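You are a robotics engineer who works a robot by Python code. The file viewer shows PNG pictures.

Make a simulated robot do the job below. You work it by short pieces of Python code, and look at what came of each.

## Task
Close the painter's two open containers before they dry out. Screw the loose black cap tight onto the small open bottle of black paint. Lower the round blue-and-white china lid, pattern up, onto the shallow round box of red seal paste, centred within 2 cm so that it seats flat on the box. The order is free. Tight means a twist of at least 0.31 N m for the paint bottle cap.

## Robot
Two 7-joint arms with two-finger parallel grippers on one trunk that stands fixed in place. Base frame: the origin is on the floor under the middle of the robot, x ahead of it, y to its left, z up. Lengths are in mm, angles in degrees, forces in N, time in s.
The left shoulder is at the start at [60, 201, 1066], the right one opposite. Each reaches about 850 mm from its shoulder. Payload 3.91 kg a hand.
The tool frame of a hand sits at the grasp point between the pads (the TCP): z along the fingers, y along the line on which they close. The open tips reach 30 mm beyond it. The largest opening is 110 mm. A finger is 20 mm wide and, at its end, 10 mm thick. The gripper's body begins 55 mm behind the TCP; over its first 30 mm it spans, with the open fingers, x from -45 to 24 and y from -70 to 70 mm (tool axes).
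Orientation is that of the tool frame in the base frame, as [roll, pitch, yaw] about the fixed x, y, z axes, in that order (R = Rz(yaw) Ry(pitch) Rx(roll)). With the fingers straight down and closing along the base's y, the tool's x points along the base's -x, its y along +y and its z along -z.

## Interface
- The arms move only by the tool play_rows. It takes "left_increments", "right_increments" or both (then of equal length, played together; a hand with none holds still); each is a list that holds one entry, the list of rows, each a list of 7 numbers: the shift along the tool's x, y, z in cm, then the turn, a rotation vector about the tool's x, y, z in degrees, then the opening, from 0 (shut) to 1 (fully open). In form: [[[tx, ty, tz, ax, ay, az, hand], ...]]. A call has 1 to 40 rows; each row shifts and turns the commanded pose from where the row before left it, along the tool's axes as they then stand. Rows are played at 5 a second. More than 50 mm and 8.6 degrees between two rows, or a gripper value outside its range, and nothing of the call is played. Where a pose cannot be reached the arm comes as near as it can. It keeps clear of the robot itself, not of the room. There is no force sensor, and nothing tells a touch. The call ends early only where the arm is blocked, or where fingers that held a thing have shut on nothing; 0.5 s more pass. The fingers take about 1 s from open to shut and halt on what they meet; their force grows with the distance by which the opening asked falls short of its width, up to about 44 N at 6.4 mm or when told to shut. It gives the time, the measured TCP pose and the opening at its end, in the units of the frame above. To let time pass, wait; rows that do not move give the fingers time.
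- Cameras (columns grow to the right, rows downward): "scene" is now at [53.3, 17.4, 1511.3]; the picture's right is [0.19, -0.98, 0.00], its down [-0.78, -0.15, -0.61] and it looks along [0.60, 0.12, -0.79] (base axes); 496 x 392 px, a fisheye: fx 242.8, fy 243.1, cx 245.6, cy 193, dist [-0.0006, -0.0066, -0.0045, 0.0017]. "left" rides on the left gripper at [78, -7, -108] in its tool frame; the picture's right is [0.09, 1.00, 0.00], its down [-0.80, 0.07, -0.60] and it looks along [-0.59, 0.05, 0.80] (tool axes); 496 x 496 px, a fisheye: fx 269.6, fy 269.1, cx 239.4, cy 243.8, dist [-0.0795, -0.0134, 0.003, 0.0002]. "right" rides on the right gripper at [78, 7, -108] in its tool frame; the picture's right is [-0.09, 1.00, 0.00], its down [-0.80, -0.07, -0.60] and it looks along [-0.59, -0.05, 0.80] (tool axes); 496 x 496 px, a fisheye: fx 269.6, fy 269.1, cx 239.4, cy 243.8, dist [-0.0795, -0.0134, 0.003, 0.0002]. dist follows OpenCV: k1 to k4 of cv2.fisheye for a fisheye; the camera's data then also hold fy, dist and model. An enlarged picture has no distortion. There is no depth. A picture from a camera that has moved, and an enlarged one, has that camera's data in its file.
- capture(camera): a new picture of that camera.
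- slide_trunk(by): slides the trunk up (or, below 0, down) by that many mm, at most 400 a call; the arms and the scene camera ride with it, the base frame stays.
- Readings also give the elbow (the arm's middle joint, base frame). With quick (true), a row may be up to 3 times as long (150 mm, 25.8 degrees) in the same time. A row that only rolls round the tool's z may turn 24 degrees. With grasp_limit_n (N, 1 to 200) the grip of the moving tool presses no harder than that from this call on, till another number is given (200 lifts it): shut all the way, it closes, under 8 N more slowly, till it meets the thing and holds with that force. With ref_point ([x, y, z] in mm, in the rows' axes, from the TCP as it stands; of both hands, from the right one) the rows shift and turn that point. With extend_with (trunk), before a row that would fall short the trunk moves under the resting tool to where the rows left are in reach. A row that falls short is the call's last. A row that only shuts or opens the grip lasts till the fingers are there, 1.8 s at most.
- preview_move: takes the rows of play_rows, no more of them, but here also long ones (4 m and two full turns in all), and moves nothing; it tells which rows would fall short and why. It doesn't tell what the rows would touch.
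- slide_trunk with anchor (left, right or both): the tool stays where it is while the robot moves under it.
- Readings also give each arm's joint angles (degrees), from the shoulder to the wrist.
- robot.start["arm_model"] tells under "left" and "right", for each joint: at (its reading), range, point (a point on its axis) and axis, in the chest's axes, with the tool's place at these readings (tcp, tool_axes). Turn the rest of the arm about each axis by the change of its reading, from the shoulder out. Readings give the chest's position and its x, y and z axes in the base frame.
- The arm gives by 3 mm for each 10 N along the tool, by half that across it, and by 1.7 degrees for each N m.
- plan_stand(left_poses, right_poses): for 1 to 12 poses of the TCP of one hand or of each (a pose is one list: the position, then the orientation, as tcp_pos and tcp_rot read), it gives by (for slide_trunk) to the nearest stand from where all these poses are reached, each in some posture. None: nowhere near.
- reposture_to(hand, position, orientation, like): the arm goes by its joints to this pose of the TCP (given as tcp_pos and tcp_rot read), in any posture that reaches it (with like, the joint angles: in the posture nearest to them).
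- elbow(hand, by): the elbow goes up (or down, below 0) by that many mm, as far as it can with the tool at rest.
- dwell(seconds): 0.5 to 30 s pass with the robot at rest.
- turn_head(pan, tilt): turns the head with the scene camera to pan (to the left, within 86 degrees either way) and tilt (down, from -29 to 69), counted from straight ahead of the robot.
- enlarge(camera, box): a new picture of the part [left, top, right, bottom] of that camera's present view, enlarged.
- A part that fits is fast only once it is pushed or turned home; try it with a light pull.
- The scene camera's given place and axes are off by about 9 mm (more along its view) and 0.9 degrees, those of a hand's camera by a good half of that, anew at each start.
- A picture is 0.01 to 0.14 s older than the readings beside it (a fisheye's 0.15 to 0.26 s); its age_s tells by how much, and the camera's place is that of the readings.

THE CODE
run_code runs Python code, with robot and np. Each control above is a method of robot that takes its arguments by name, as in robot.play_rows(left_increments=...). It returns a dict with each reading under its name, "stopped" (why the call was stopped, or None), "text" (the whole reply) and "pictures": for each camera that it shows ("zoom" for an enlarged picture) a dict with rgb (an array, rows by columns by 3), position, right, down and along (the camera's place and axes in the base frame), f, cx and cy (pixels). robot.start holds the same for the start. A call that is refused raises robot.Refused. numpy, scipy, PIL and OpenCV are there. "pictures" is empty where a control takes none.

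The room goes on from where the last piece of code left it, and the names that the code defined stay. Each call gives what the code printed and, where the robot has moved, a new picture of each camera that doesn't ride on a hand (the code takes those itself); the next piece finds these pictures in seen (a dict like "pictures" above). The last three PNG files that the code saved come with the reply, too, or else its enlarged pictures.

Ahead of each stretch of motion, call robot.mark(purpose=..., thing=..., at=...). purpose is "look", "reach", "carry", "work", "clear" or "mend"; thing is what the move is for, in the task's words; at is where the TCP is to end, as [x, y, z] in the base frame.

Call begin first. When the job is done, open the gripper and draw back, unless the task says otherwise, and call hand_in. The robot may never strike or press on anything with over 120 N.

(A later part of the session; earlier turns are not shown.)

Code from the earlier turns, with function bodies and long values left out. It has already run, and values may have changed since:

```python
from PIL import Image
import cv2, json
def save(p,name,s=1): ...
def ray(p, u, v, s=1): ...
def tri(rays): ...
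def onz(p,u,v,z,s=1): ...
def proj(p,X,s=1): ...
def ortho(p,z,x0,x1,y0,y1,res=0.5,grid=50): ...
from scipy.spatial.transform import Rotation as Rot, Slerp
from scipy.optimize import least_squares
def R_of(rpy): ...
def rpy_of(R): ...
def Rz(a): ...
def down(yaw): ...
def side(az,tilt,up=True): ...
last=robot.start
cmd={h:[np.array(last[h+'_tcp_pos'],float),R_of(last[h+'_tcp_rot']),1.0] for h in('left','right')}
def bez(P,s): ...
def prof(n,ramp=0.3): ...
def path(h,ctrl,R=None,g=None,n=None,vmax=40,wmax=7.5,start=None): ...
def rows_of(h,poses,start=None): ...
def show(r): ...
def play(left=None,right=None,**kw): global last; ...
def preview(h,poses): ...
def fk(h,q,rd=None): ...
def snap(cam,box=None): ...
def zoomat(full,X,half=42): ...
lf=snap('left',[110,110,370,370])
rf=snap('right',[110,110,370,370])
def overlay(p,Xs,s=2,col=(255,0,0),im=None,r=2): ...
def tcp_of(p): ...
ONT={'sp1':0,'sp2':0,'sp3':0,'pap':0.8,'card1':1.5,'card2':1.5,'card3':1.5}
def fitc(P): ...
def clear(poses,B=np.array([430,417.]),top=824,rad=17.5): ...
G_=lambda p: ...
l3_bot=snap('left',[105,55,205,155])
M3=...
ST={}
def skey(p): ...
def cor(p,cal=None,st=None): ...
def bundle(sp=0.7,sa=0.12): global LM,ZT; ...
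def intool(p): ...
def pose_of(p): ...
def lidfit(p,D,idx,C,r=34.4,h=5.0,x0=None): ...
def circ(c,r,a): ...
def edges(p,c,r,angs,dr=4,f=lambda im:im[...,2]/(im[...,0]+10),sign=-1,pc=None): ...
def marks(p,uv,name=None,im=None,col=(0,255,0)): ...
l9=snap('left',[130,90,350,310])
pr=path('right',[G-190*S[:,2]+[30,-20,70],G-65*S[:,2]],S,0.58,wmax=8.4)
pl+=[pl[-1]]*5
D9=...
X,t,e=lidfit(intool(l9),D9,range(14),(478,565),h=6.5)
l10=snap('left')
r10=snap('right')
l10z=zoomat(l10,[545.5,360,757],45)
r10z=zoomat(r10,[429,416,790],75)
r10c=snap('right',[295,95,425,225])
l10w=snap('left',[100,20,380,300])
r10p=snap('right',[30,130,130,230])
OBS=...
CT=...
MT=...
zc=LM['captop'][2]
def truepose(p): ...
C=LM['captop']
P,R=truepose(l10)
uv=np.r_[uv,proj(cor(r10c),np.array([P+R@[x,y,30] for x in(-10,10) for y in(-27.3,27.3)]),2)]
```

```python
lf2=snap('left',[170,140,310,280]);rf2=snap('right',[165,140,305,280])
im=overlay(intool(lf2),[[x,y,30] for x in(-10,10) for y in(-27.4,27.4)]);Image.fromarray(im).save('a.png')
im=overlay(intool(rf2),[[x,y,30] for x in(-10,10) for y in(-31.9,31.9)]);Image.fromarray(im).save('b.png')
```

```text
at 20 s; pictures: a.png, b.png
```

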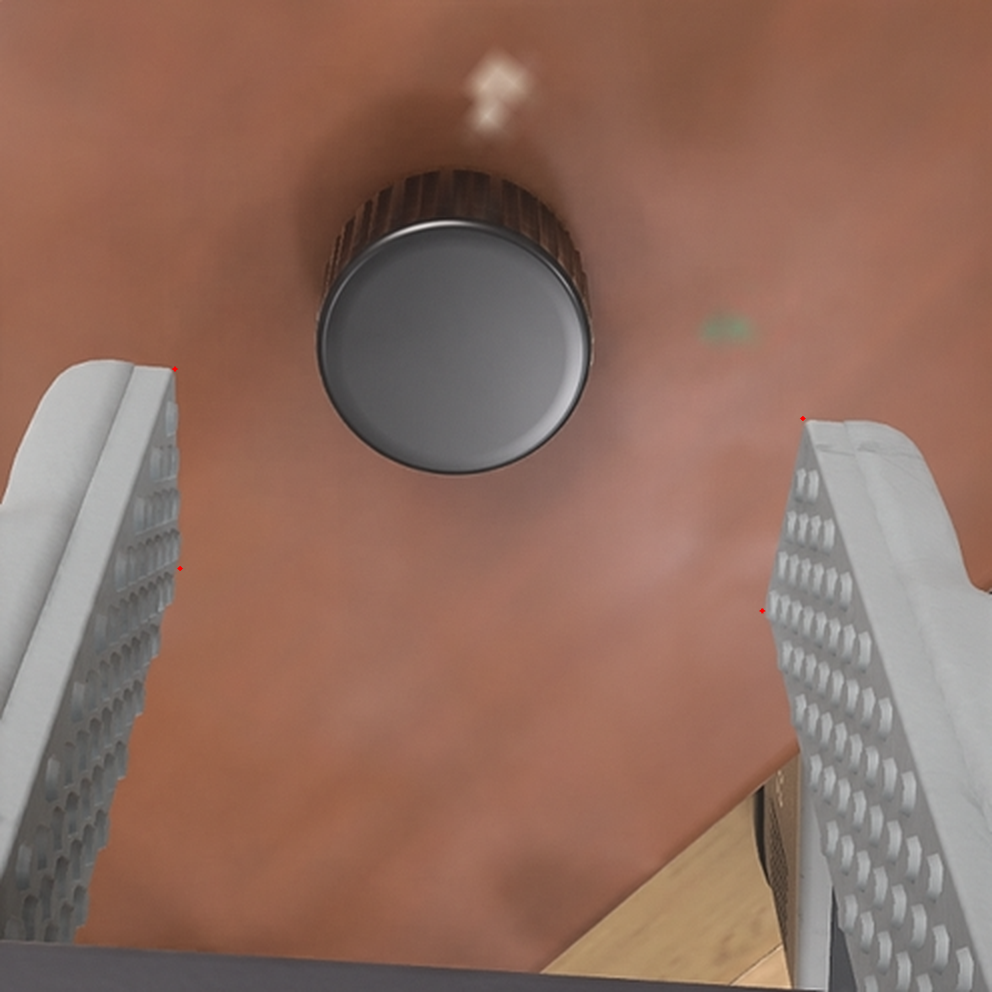

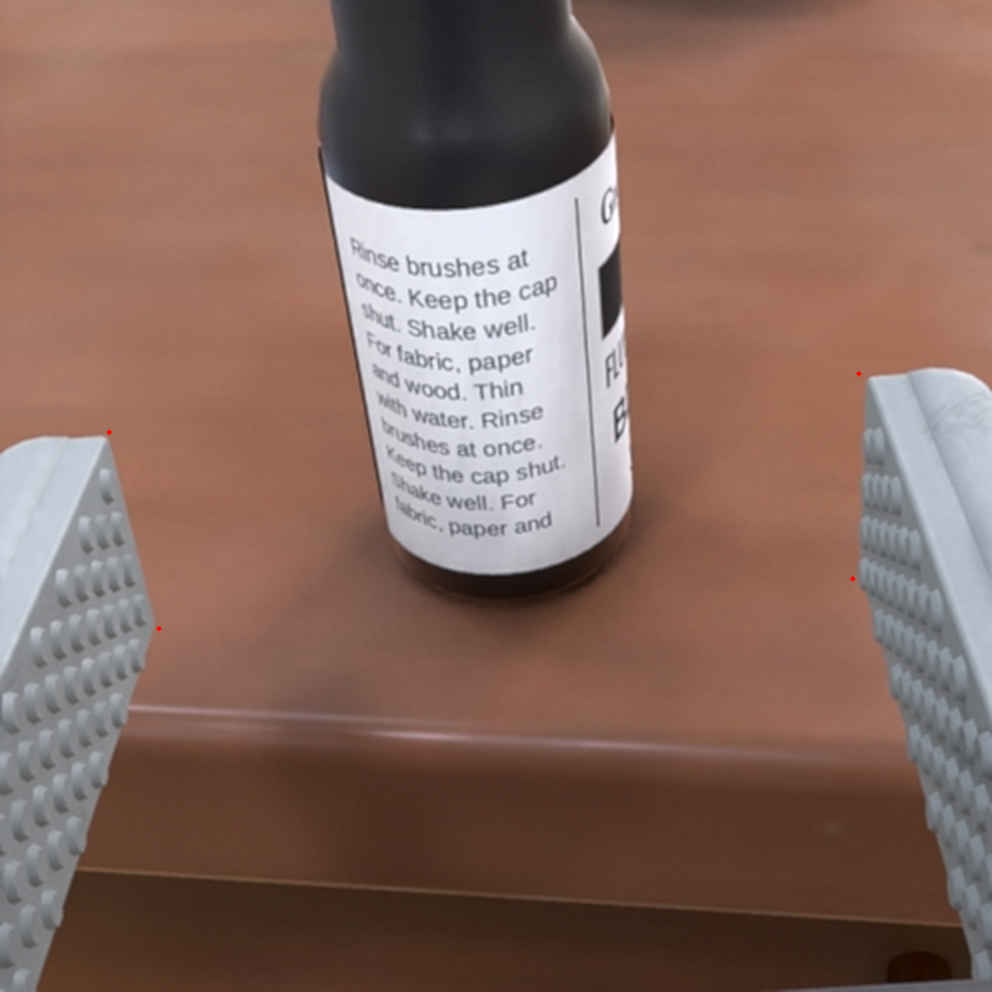

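```python
TOBS=[]
for p,w,L in((lf,55,[(194,328),(210,420),(781,377),(752,462)]),(rf,55,[(177,382),(207,465),(778,335),(766,425)]),(lf2,27.3,[(173,369),(178,566),(806,421),(766,612)]),(rf2,31.9,[(105,435),(153,624),(868,377),(861,582)])):
    w+=0.8
    for t,q in zip(([10,-w,30],[-10,-w,30],[10,w,30],[-10,w,30]),L): TOBS.append((np.array(t,float),p,*q,2,1.5 if w>50 else 2.5))
bundle(sp=1.0,sa=0.3)
zc=LM['captop'][2]
cc=fitc([onz(cor(l10z),*q,zc-0.6,2) for q in CT]);print('cap',cc)
P,R=truepose(l10);capT=R.T@(np.r_[cc[0],zc]-P);print('L',P,np.degrees(Rot.from_matrix(R@cmd['left'][1].T).as_rotvec()),capT)
dL=np.r_[cc[0],ZT+32.5]-P
print(proj(cor(r10c),np.array([P+R@[x,y,30] for x in(-10,10) for y in(-28.1,28.1)]),2))
P,R=truepose(r10);botT=R.T@(np.r_[LM['mouth'][:2],783]-P);print('R',P,np.degrees(Rot.from_matrix(R@cmd['right'][1].T).as_rotvec()),botT,'y axis',R[:,1]*57.3)
print(dL)
```

```text
big mouth left [-2.95 -0.45]
  big captop right [2.47 3.51]
  big card1 left [-5.4   1.97]
  tip left [ 10.  -55.8  30. ] [3.1  0.95]
  tip right [ 10.  -55.8  30. ] [-2.02 -2.86]
  tip right [-10.  -55.8  30. ] [-0.5   2.86]
  tip right [-10.   55.8  30. ] [-2.04  3.21]
  tip right [-10.  -32.7  30. ] [4.55 4.42]
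{'left': array([ 1.24,  2.62, -0.79, -0.31,  0.04,  0.07]), 'right': array([ 3.92,  1.97,  3.25, -0.02, -0.03, -0.23]), 'scene': array([-6.65, -4.17,  4.36,  0.25, -0.58, -0.1 ])} [ 22.08  25.77 -62.77  22.08  47.01 -62.55] table 749.2975343062894 0.9597939286997828 cost 44.96057769119878
left [ 277.3  373.  1216.6] [-0.67  0.03  0.1  -0.12  0.11 -0.07]
left [278.7 505.2 960.8] [-0.06 -0.7   0.39  0.14 -0.07  0.01]
left [284.8 512.2 889.9] [-0.16  0.1  -0.34 -0.01  0.03 -0.  ]
left [382.8 427.  944.7] [ 2.08  0.27 -0.06 -0.13 -0.52  1.33]
left [570.5 462.5 959.6] [-0.27 -0.01 -0.84  0.08 -0.11 -0.12]
left [622.6 349.8 937.4] [-0.51 -0.44  0.92  0.05 -0.08 -0.05]
right [332.8 271.9 892.4] [ 0.51 -0.25  0.05 -0.08  0.05 -0.02]
right [ 361.    78.7 1186.5] [-0.1   0.56  0.03  0.09 -0.03  0.08]
right [ 361.4   78.8 1186.8] [-0.02 -0.03 -0.04  0.02 -0.01  0.01]
right [ 361.4   78.8 1186.9] [ 0.04  0.25  0.03  0.03 -0.07  0.05]
scene [  53.3   17.4 1511.3] [-0.18 -0.13  0.08  0.02 -0.06 -0.03]
scene [  53.8   18.  1511.3] [-0.04 -0.02 -0.01  0.04 -0.07  0.  ]
box [569.22 542.17 769.41] [2.42 2.33 3.55]
brushtip [499.04 536.13 755.61] [0.78 0.87 1.12]
bt2 [322.79 625.45 757.16] [0.78 1.26 1.19]
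captop [543.88 359.37 764.34] [0.8  0.65 0.89]
card1 [573.97 439.89 751.34] [0.83 0.77 0.98]
card2 [665.36 360.74 751.2 ] [1.08 0.85 1.09]
card3 [662.83 542.33 751.38] [1.17 1.13 1.12]
card4 [753.94 463.44 751.36] [1.89 1.37 1.11]
dot0 [326.05 513.78 763.29] [0.77 0.84 2.49]
dot1 [357.27 482.99 761.62] [0.83 0.77 2.05]
dot2 [348.   550.18 764.79] [1.01 1.17 2.81]
lidtop [360.68 518.07 768.3 ] [0.7  0.81 1.15]
mouth [427.75 415.58 825.6 ] [0.56 0.59 0.78]
pap [261.49 576.42 750.31] [0.77 0.97 1.01]
sp1 [534.3  399.66 749.28] [0.8  0.68 0.99]
sp2 [537.17 328.8  749.31] [0.84 0.68 0.94]
sp3 [627.37 345.07 749.4 ] [0.98 0.77 1.01]
cap (array([543.38, 359.59]), np.float64(14.781520620336606), np.float64(0.14954209135520863))
L [544.44 356.4  827.93] [-0.25 -0.03 -0.21] [-1.69 -3.21 63.57]
[[303.2  511.96]
 [575.53 625.12]
 [382.27 485.83]
 [663.14 590.32]]
R [382.62 351.08 797.23] [ 0.12 -0.17  0.11] [-0.61 -1.26 79.98] y axis [ 46.42 -33.59   0.07]
[ -1.06   3.19 -46.13]
at 20 s; pictures: none, as the robot has not moved
```

```python
p,R,_=cmd['left'];q,S,_=cmd['right']
pl=path('left',[p+dL*[1,1,0.4],p+dL],g=0.42,n=5)
pr=path('right',[q+S@[0,-1.3,30],q+S@[0,-1.3,65]],g=0.45,n=5)
robot.mark(purpose='reach',thing='black cap (left hand) and paint bottle (right hand)',at=[543.4,359.6,782])
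play(left=pl,right=pr)
l11=snap('left',[170,140,310,280]);r11=snap('right',[130,90,330,290]);r11c=snap('right',[330,130,450,250])
save(l11,'a.png',2);save(r11,'b.png',2);save(r11c,'c.png',2)
print(pose_of(l11)[0],pose_of(r11)[0])
```

```text
t 21.9 stopped None chest [2.0, 1.4, 1068.1]
left [544.0, 361.2, 781.6] [-179.9, 0.0, -10.3] w 47.5 err [-0.44 -1.99  1.73] [ 0.1  -0.02 -0.3 ] q [-4.7, 65.6, -45.7, 75.6, 31.0, 45.1, 132.0]
right [421.9, 402.6, 786.6] [179.4, -80.1, 54.7] w 50.9 err [ 2.43 -2.51  1.  ] [ 0.02 -0.14  0.11] q [-26.5, 114.0, 43.0, 61.6, -18.2, -45.9, 124.8]
[543.59 361.03 782.99] [420.84 402.02 785.16]
at 22 s; pictures: scene, a.png, b.png, c.png
```

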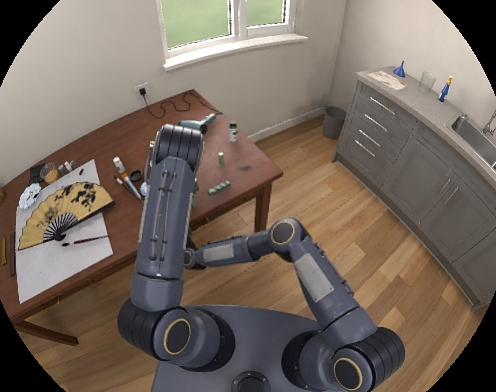

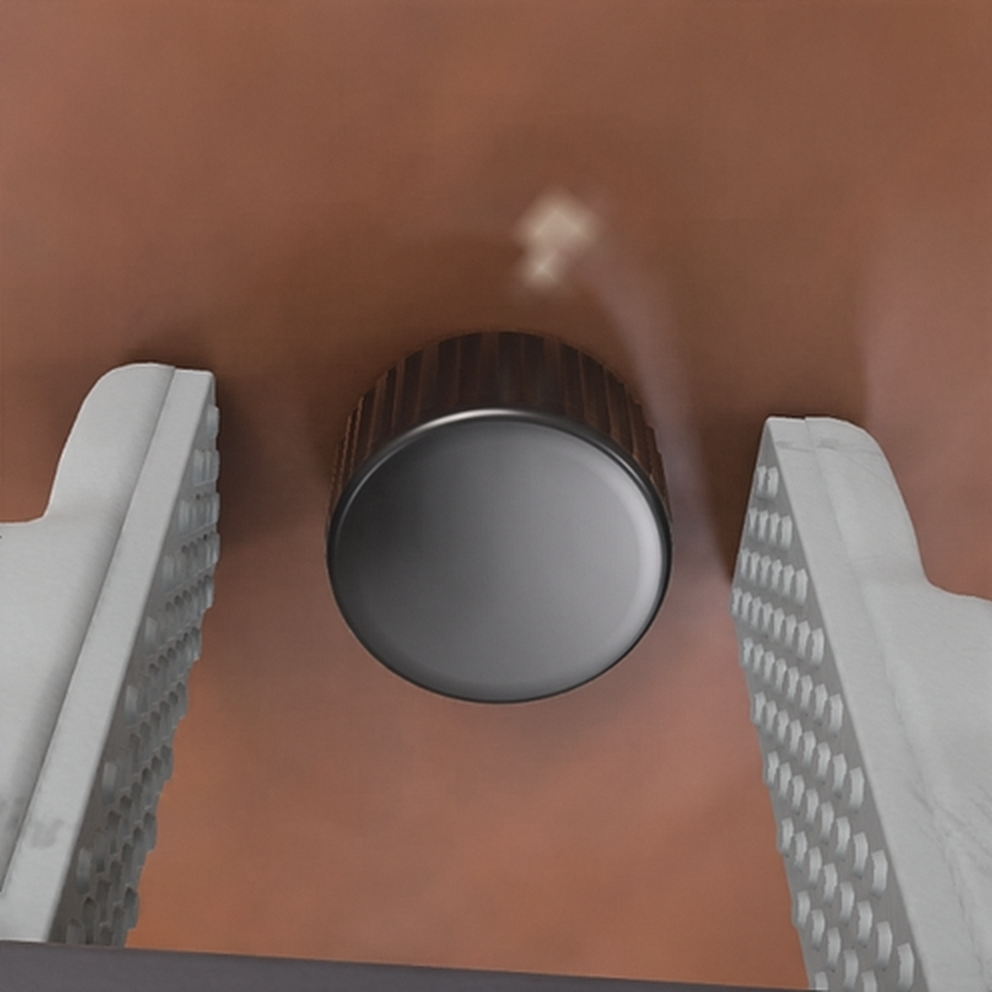

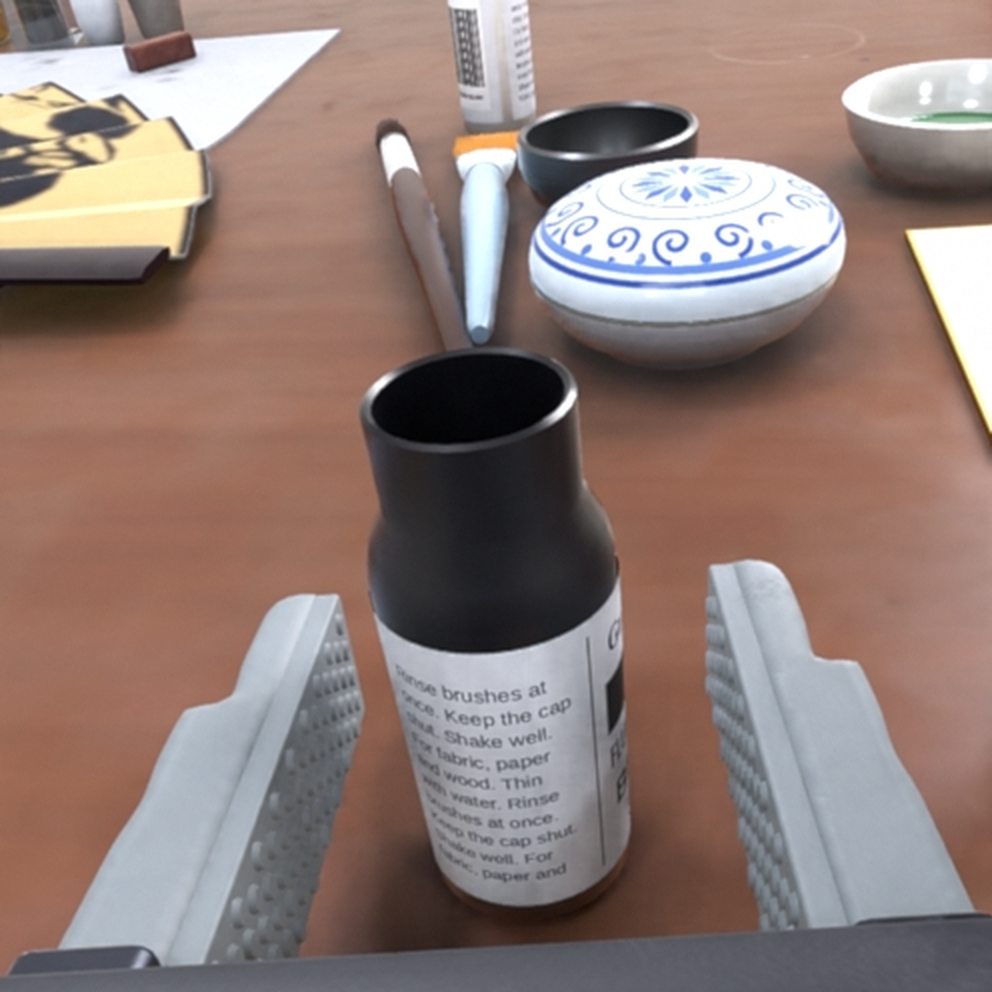

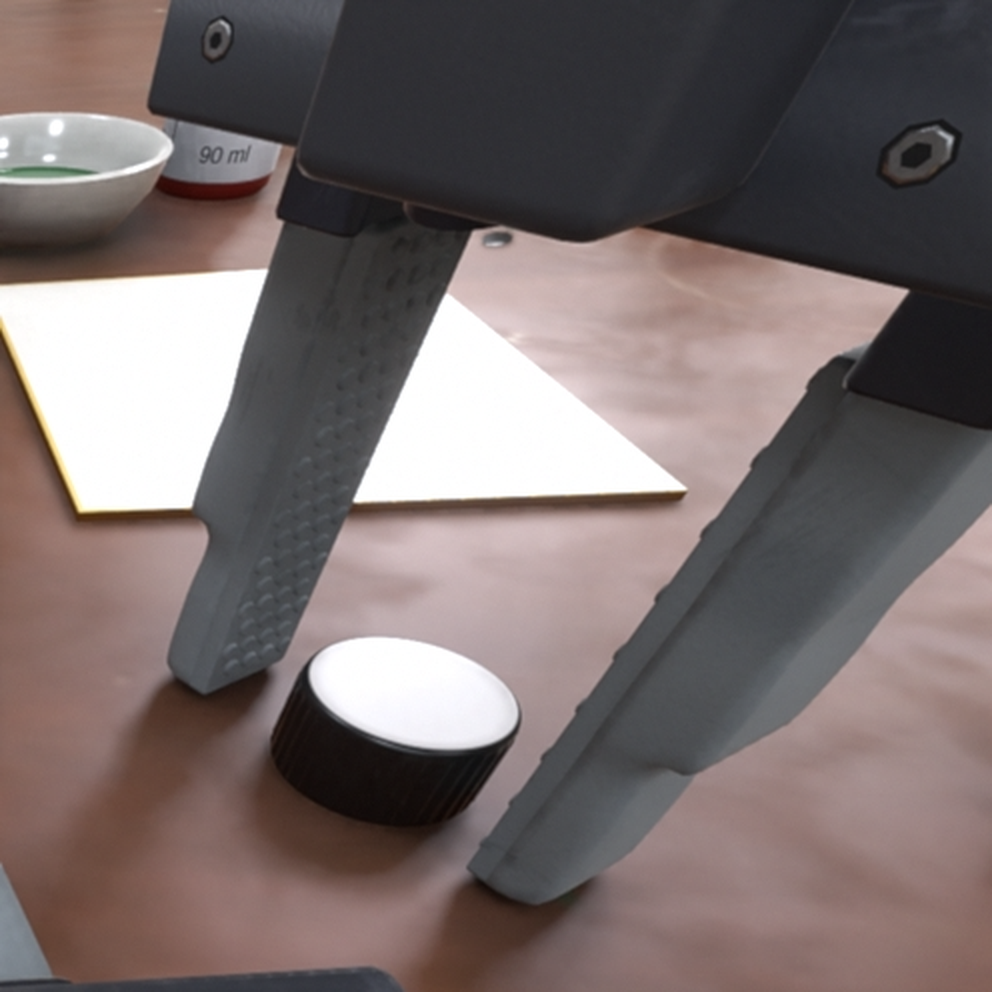

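```python
CT11=[(327,555),(337,610),(375,663),(430,692),(500,703),(570,690),(630,657),(664,607),(672,560),(660,505),(620,453),(555,418),(490,409),(425,422),(370,458),(337,505)]
MT11=[(360,415),(370,388),(410,363),(480,347),(535,352),(570,372),(579,392),(565,416),(525,438),(460,452),(405,449),(372,434)]
for z in(17,18,19,20): print(z,fitc([onz(intool(l11),*q,z,2) for q in CT11]))
def refine(obs):
    # station correction from known landmarks
    k=skey(obs[0][1])
    def res(x): return np.concatenate([x/[1,1,1,.3,.3,.3]]+[(proj(cor(p,None,{k:x}),LM[n],2)[0]-[u,v])/2 for n,p,u,v in obs])
    so=least_squares(res,np.zeros(6));ST[k]=so.x;print('st',so.x,so.fun[6:]*2)
refine([('card1',r11c,78,513),('card2',r11c,687,490),('card3',r11,905,229),('sp1',r11c,123,682),('captop',r11c,413,692),('mouth',r11,469,398)])
P,R=truepose(r11);m=fitc([onz(cor(r11),*q,825.6,2) for q in MT11]);print(m,P,R.T@(np.r_[m[0],783]-P),R[:,1]*57.3)
Pl,Rl=pose_of(l11)
tips=np.array([[-10,-24.3,30],[10,-24.3,30],[-10,24.3,30]])@Rl.T
so=least_squares(lambda x:np.r_[(proj(cor(r11c),x+tips,2)-[(205,695),(279,662),(467,866)]).ravel()/2,(x-Pl)/1.5],Pl);print(so.x,so.fun)
l11b=snap('left',[170,140,310,280]);r11b=snap('right',[130,90,330,290])
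G_=lambda p,a,b,c,d:cv2.cvtColor(p['rgb'],cv2.COLOR_RGB2GRAY).astype(np.float32)[a:b,c:d]
print(cv2.phaseCorrelate(G_(l11,80,380,140,350),G_(l11b,80,380,140,350)),cv2.phaseCorrelate(G_(r11,160,290,160,340),G_(r11b,160,290,160,340)),pose_of(l11b)[0],pose_of(r11b)[0])
```

```text
17 (array([0.38, 1.29]), np.float64(14.669250080883181), np.float64(0.15849186469622534))
18 (array([-0.22,  1.35]), np.float64(14.784217867854435), np.float64(0.15973401810124738))
19 (array([-0.81,  1.41]), np.float64(14.899185654825684), np.float64(0.16097617150626836))
20 (array([-1.41,  1.47]), np.float64(15.01415344179694), np.float64(0.16221832491128826))
st [-1.06 -0.56 -0.75 -0.04  0.05  0.14] [ 0.66 -0.24  1.08  0.23 -0.98  1.21 -0.2  -2.15 -0.44  1.39 -0.58 -0.37]
(array([427.95, 415.83]), np.float64(11.782062559840483), np.float64(0.1034414637715763)) [420.05 402.4  786.11] [-0.42 -1.51 15.81] [ 46.33 -33.72   0.02]
[543.43 361.03 781.39] [-1.3   0.05  3.14 -1.97 -1.46  1.4  -0.11  0.01 -1.07]
((-0.005909869158571723, -0.013605599916445499), 0.9519631355780143) ((-0.009379897164180306, 0.4888850245722125), 0.938409389056296) [543.59 361.03 782.99] [420.84 402.02 785.16]
at 22 s; pictures: 085_zoom.png, 086_zoom.png
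```

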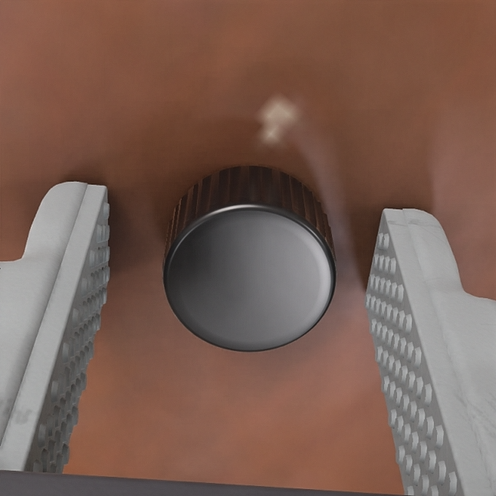

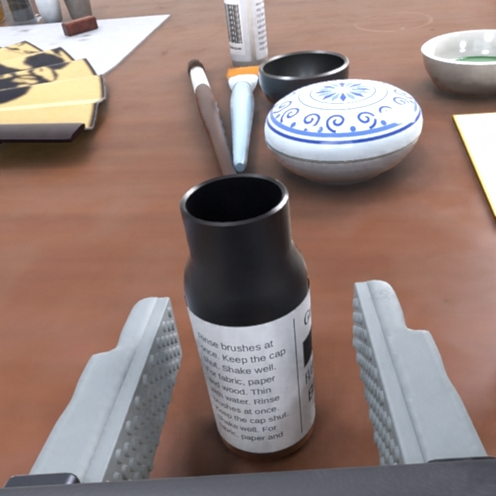

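```python
p,R,_=cmd['left'];q,S,_=cmd['right']
p1=p+R@[0,1.3,0];q1=q+S@[0,-1.3,0]
play(left=[[p1,R,0.34],[p1,R,0.0]],right=[[q1,S,0.35],[q1,S,0.0]],grasp_limit_n=38)
l12=snap('left',[170,140,310,280]);r12=snap('right',[130,90,330,290]);r12c=snap('right',[330,130,450,250])
save(l12,'a.png',2);save(r12,'b.png',2);save(r12c,'c.png',2)
print(pose_of(l12)[0],pose_of(r12)[0])
```

```text
t 23.2 stopped None chest [2.4, 2.1, 1066.2]
left [544.7, 360.7, 780.8] [179.7, 0.2, -10.3] w 28.6 err [ 0.48 -1.21  0.93] [-0.26  0.25 -0.3 ] q [-4.8, 65.5, -45.7, 75.4, 31.0, 45.6, 132.2]
right [418.9, 405.1, 786.6] [179.9, -79.9, 53.9] w 29.1 err [ 0.49 -0.78  1.  ] [-0.09  0.04 -0.2 ] q [-27.9, 113.0, 41.5, 62.0, -16.0, -46.8, 125.8]
[544.57 359.92 782.05] [418.27 404.22 784.78]
at 23 s; pictures: scene, a.png, b.png, c.png
```

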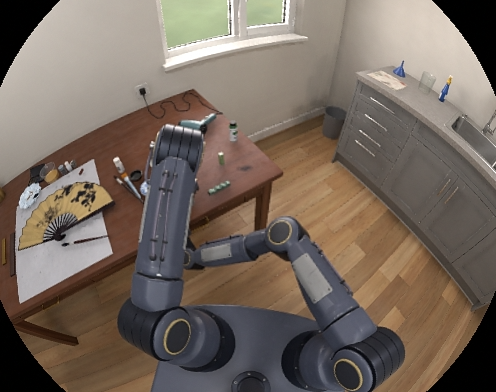

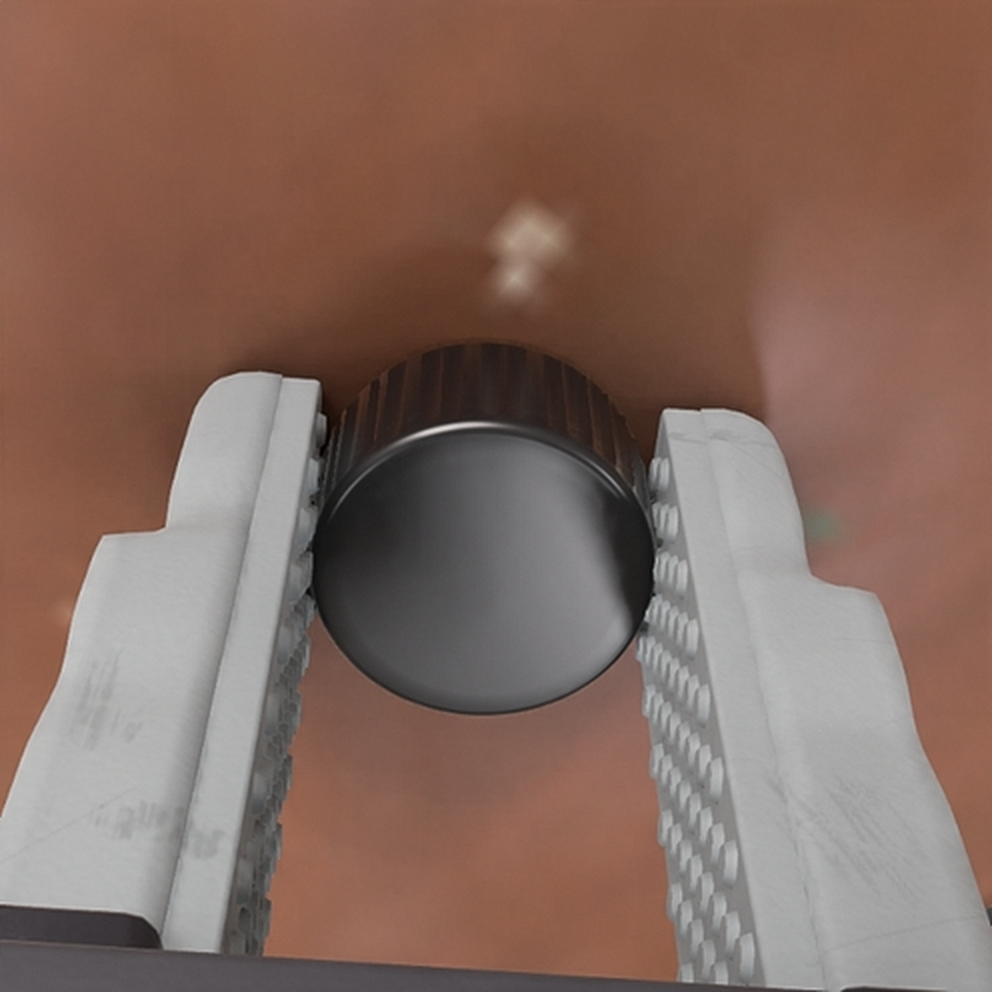

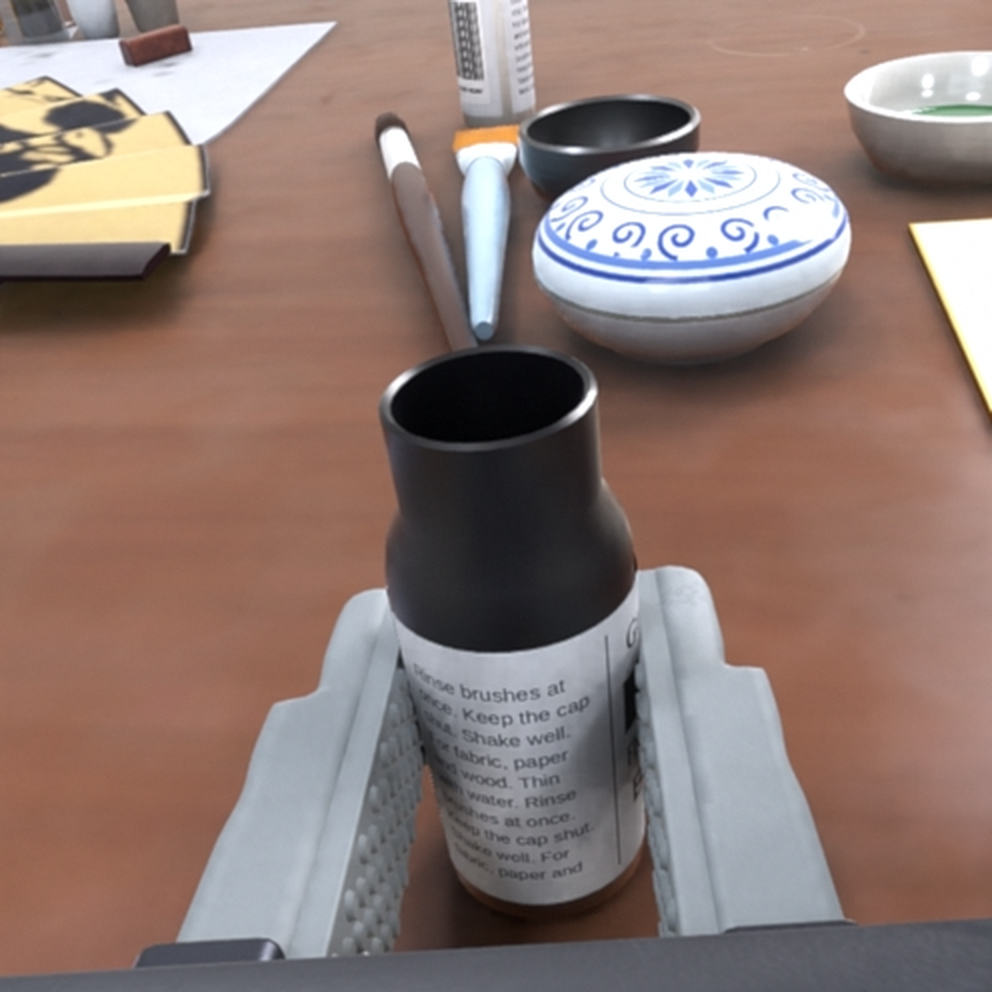

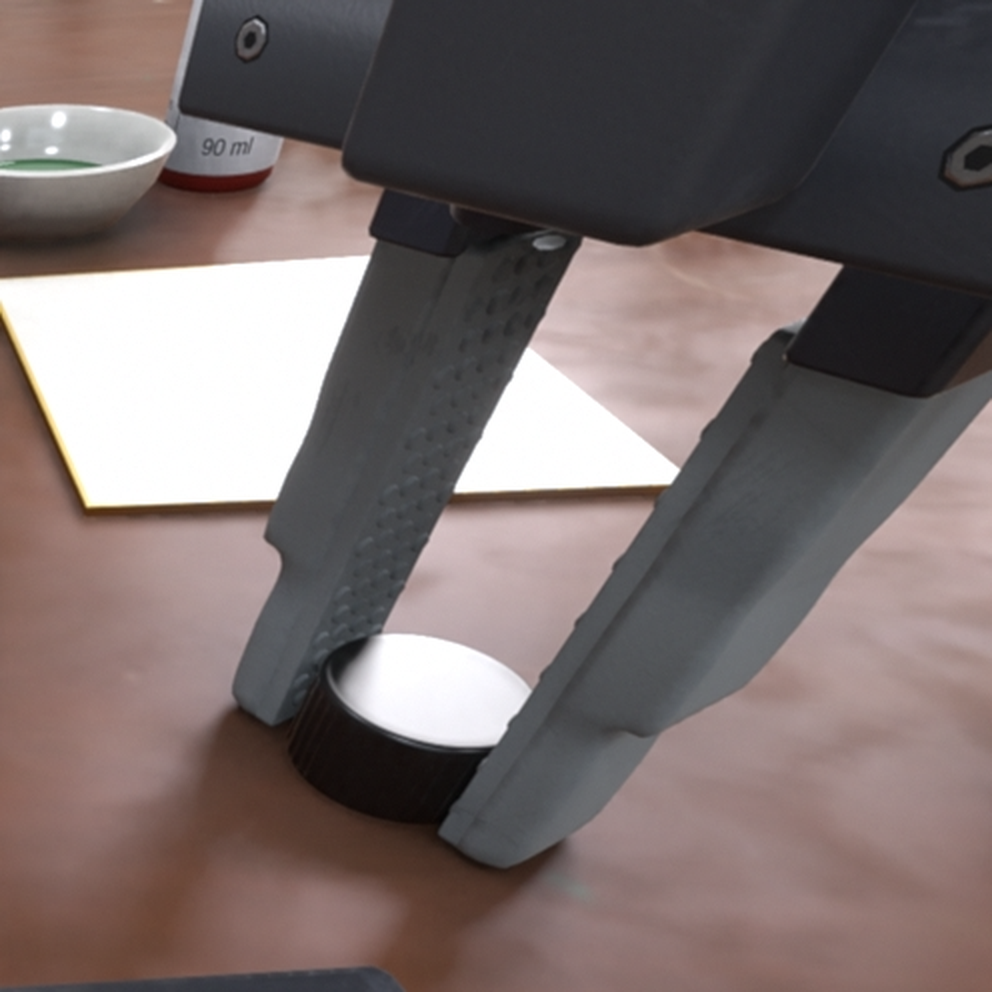

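```python
p,R,_=cmd['left']
pl=path('left',[p+[0,0,95],[495,386,885],[428,417.3,867]],down(200),0.0,vmax=30)
print([(round(np.linalg.norm(x[0][:2]-[428,416])),round(x[0][2]-31)) for x in pl])
tx=robot.preview_move(left_increments=[rows_of('left',pl)])['text'];print(tx)
if 'every row' in tx:
    robot.mark(purpose='carry',thing='black cap',at=[428,416,850])
    play(left=pl)
    l13=snap('left',[170,120,310,260]);r13=snap('right',[145,70,305,230])
    save(l13,'a.png',2);save(r13,'b.png',2);r13f=snap('right');save(r13f,'c.png',2)
    print(pose_of(l13)[0],pose_of(r13)[0])
```

```text
[(128, 757), (126, 777), (119, 803), (104, 826), (81, 839), (54, 843), (27, 842), (7, 838), (1, 836)]
every row is in reach
t 25.5 stopped None chest [2.1, 2.2, 1066.2]
left [428.5, 413.9, 867.0] [180.0, 0.1, 19.8] w 28.6 err [ 0.5 -3.4  0. ] [-0.03  0.09 -0.2 ] q [-11.3, 47.3, -59.0, 99.0, 33.2, 44.0, 144.2]
right [419.1, 405.0, 786.6] [179.9, -79.8, 53.9] w 29.1 err [ 0.69 -0.88  1.  ] [-0.17  0.1  -0.2 ] q [-27.8, 113.0, 41.4, 62.0, -16.0, -46.7, 125.8]
[427.91 412.37 868.87] [418.43 404.09 784.84]
at 25 s; pictures: scene, a.png, b.png, c.png
```

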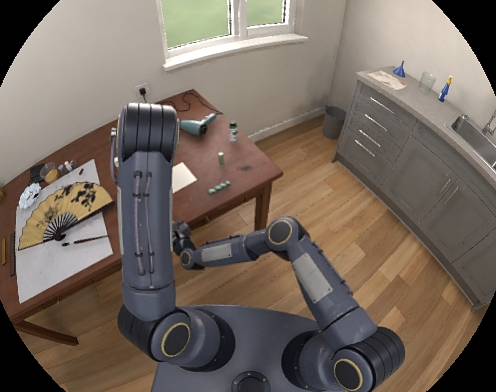

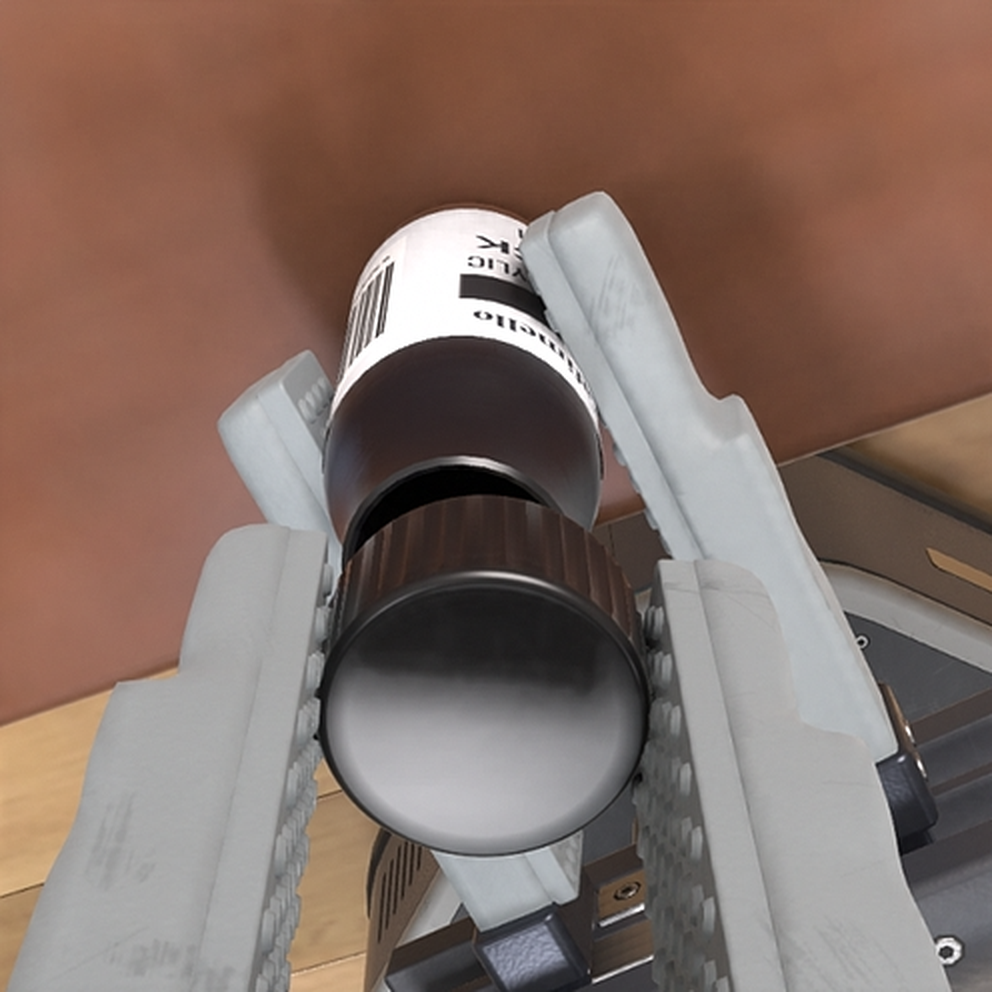

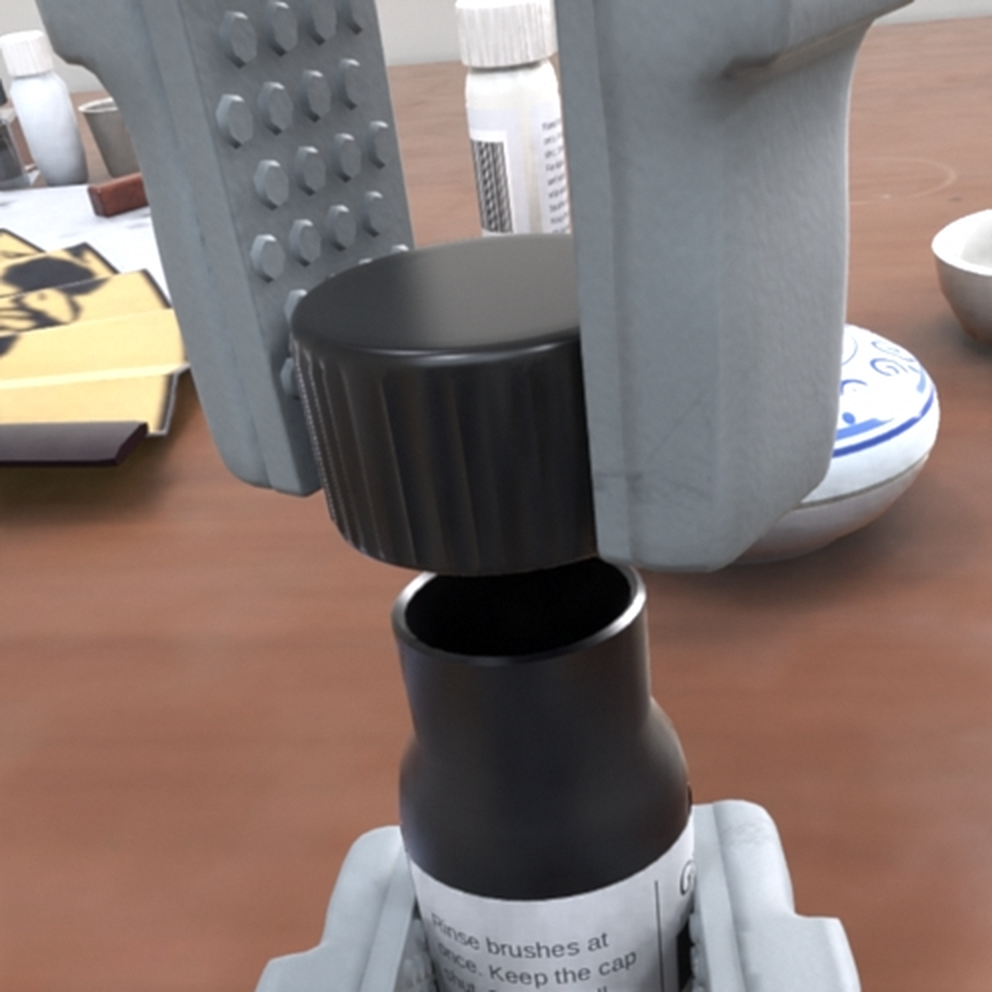

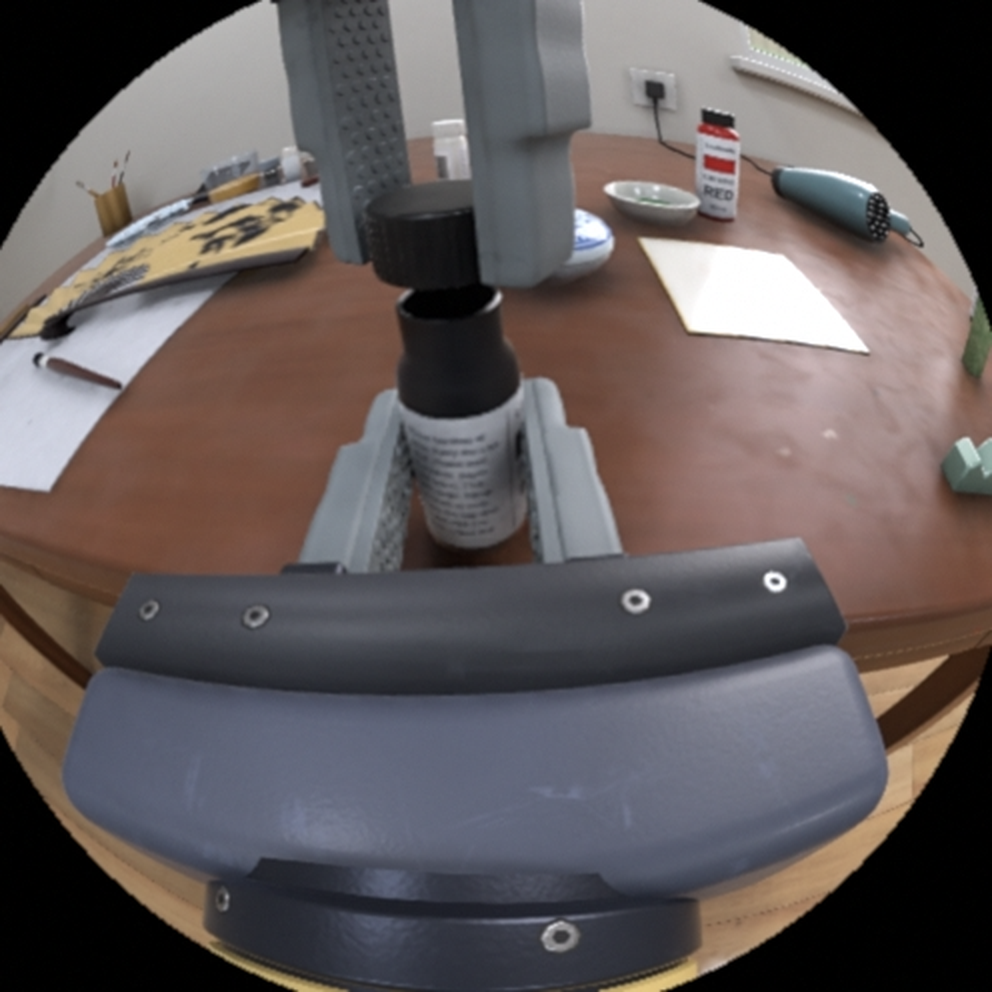

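```python
CT13=[(320,715),(330,765),(370,820),(425,848),(485,857),(545,848),(600,820),(637,768),(648,718),(636,662),(598,613),(540,581),(478,571),(415,583),(362,618),(331,665)]
ML13=[(341,560),(347,527),(372,492),(410,467),(460,456),(505,462),(540,480),(560,503)]
MR13=[(391,615),(400,594),(422,573),(402,640),(440,661),(500,668),(560,659),(615,635),(643,605),(645,585),(632,566)]
CR13=[(290,325),(310,290),(380,256),(450,241),(520,235),(570,235),(320,350),(400,363),(480,358),(570,340)]
CB13=[(332,520),(360,549),(420,570),(480,577),(540,571),(595,558)]
refine([('card1',r13f,688,333),('card2',r13f,868,351),('card3',r13f,638,238),('pap',r13f,49,489),('bt2',r13f,120,386),('mouth',r13,519,603)])
def rr(p,pts_,C,r): return np.array([np.linalg.norm(onz(p,*q,C[2],2)[:2]-C[:2])-r for q in pts_])
k=skey(l13);cr=cor(r13)
def res(x):
    cl=cor(l13,None,{k:x[:6]});M=x[6:9];C=x[9:12];b=intool(l13)
    R=np.array([cl['right'],cl['down'],cl['along']]).T@np.array([b['right'],b['down'],b['along']]);P=cl['position']-R@b['position']
    return np.r_[x[:6]/[1.5,1.5,1.5,.3,.3,.3],rr(cl,CT13,C,x[12])/.15,rr(cl,ML13,M,x[13])/.15,rr(cr,MR13,M,x[13])/.2,rr(cr,CR13,C,x[12])/.4,rr(cr,CB13,C-[0,0,x[14]],x[12])/.3,(M[2]-825.3)/0.7,(x[12]-14.7)/.2,(x[13]-11.75)/.15,(x[14]-14.5)/.5]
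so=least_squares(res,np.r_[np.zeros(6),428,416,825,428,413,850,14.7,11.75,14.5],loss='soft_l1');x=so.x;ST[k]=x[:6]
print(x,so.cost);MO=x[6:9];CP=x[9:12]
P,R=truepose(l13);print('tcp',P,'cap in tool',R.T@(CP-P),'mouth in tool',R.T@(MO-P),'offset',MO-CP,'z axis',R[:,2]*57.3)
marks(r13,np.concatenate([proj(cr,circ(c_,r_,np.arange(0,360,10)),2) for c_,r_ in((MO,x[13]),(CP,x[12]),(CP-[0,0,x[14]],x[12]),(MO-[0,0,24],15.1))]),'b.png');
marks(l13,np.concatenate([proj(cor(l13),circ(c_,r_,np.arange(0,360,10)),2) for c_,r_ in((MO,x[13]),(CP,x[12]),(CP-[0,0,x[14]],x[12]),(MO-[0,0,24],15.1),(MO-[0,0,71],15.1))]),'a.png');
```

```text
st [-0.22 -0.78 -2.02 -0.23  0.13 -0.03] [ 0.76 -0.33  2.26  3.24 -0.33  0.19 -0.18  2.74 -0.61  0.93 -0.36 -1.43]
[ -0.46   0.47   0.28   0.09  -0.09  -0.04 427.63 415.49 825.77 426.29 412.33 851.62  14.68  11.81  14.9 ] 15.653326738957688
tcp [427.3  412.83 868.8 ] cap in tool [-1.13  0.1  17.19] mouth in tool [ 1.18 -2.47 43.03] offset [  1.34   3.16 -25.85] z axis [  0.08  -0.08 -57.3 ]
at 25 s; pictures: b.png, a.png
```

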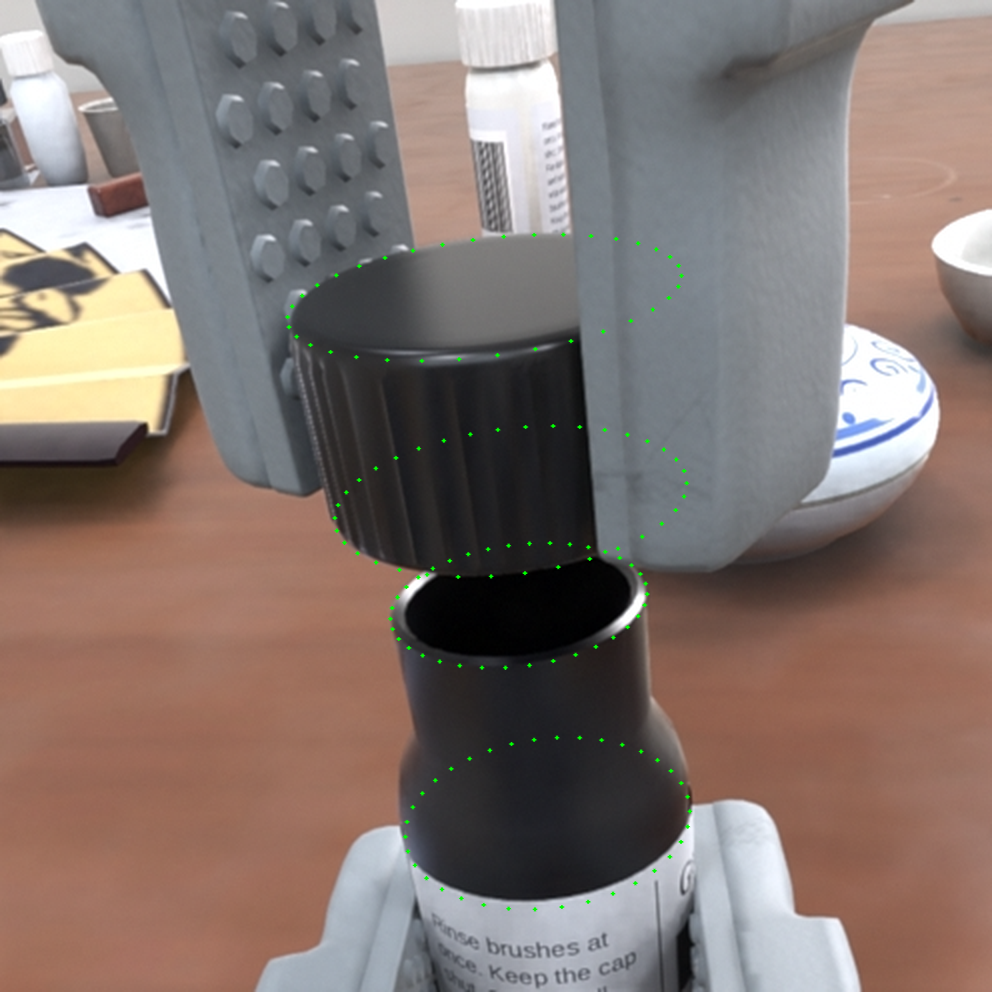

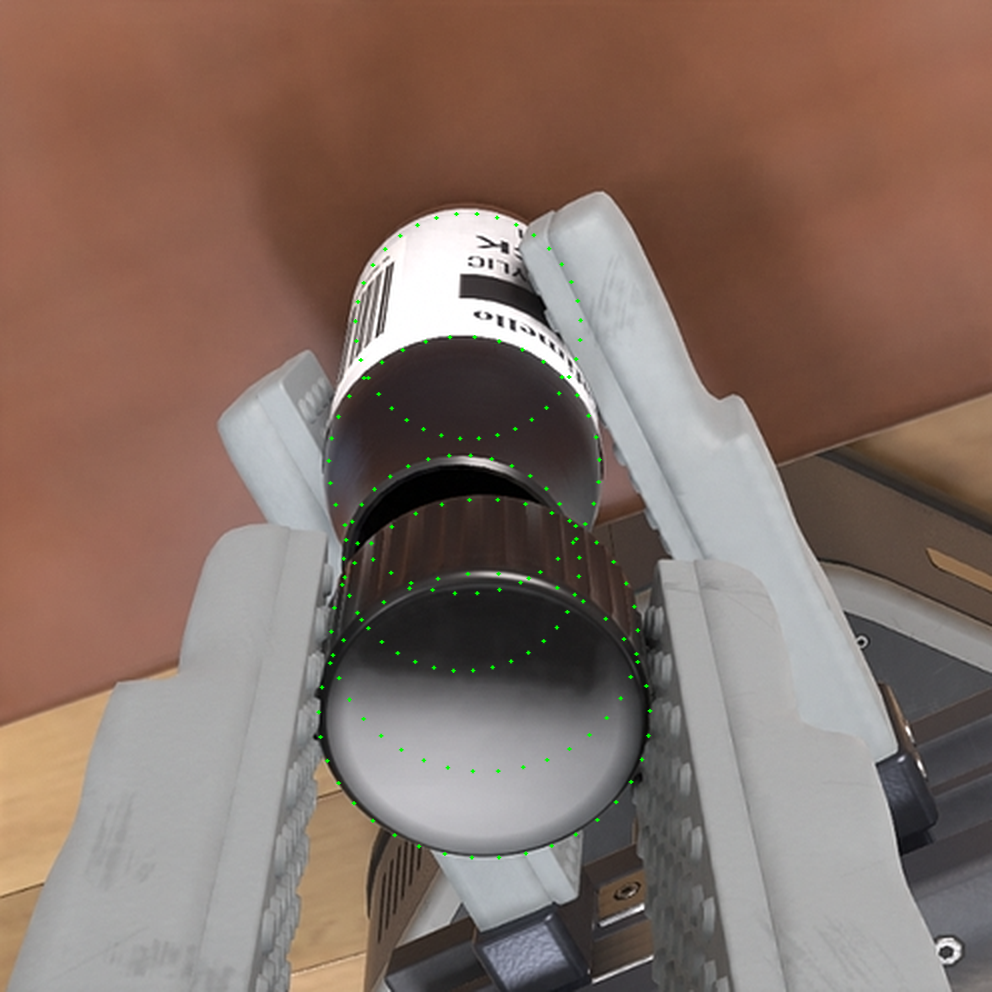

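```python
OFF=np.array([-1.1,0.1,0])
p,R,_=cmd['left'];A=p+R@OFF+[1.0,1.6,-8.5];yaw=218
play(left=path('left',[A-down(yaw)@OFF],down(yaw),0.0,n=3))
l14=snap('left',[170,120,310,260]);r14=snap('right',[145,70,305,230])
print(pose_of(l14)[0],pose_of(r14)[0])
ST[skey(l14)]=ST[skey(l13)];ST[skey(r14)]=ST[skey(r13)]
P,R=truepose(l14);CP=P+R@[-1.13,0.1,17.19];print(CP,MO-CP)
marks(r14,np.concatenate([proj(cr,circ(c_,r_,np.arange(0,360,10)),2) for c_,r_ in((MO,11.8),(CP,14.7),(CP-[0,0,14.9],14.7))]),'b.png');
marks(l14,np.concatenate([proj(cor(l14),circ(c_,r_,np.arange(0,360,10)),2) for c_,r_ in((MO,11.8),(MO-[0,0,24],15.1))]),'a.png');
```

```text
t 26.7 stopped None chest [2.1, 2.2, 1066.2]
left [429.1, 417.5, 860.0] [-179.8, -0.3, 37.8] w 28.6 err [ 0.29 -1.69  1.5 ] [ 0.34 -0.11 -0.2 ] q [-11.9, 50.5, -61.9, 98.8, 38.9, 44.5, 157.9]
right [419.1, 405.0, 786.6] [179.8, -79.8, 53.9] w 29.1 err [ 0.69 -0.88  1.  ] [-0.18  0.09 -0.3 ] q [-27.8, 113.0, 41.4, 62.0, -16.0, -46.7, 125.8]
[427.19 416.63 859.95] [418.43 403.98 784.83]
[425.71 416.21 842.69] [  1.92  -0.72 -16.92]
at 27 s; pictures: scene, b.png, a.png
```

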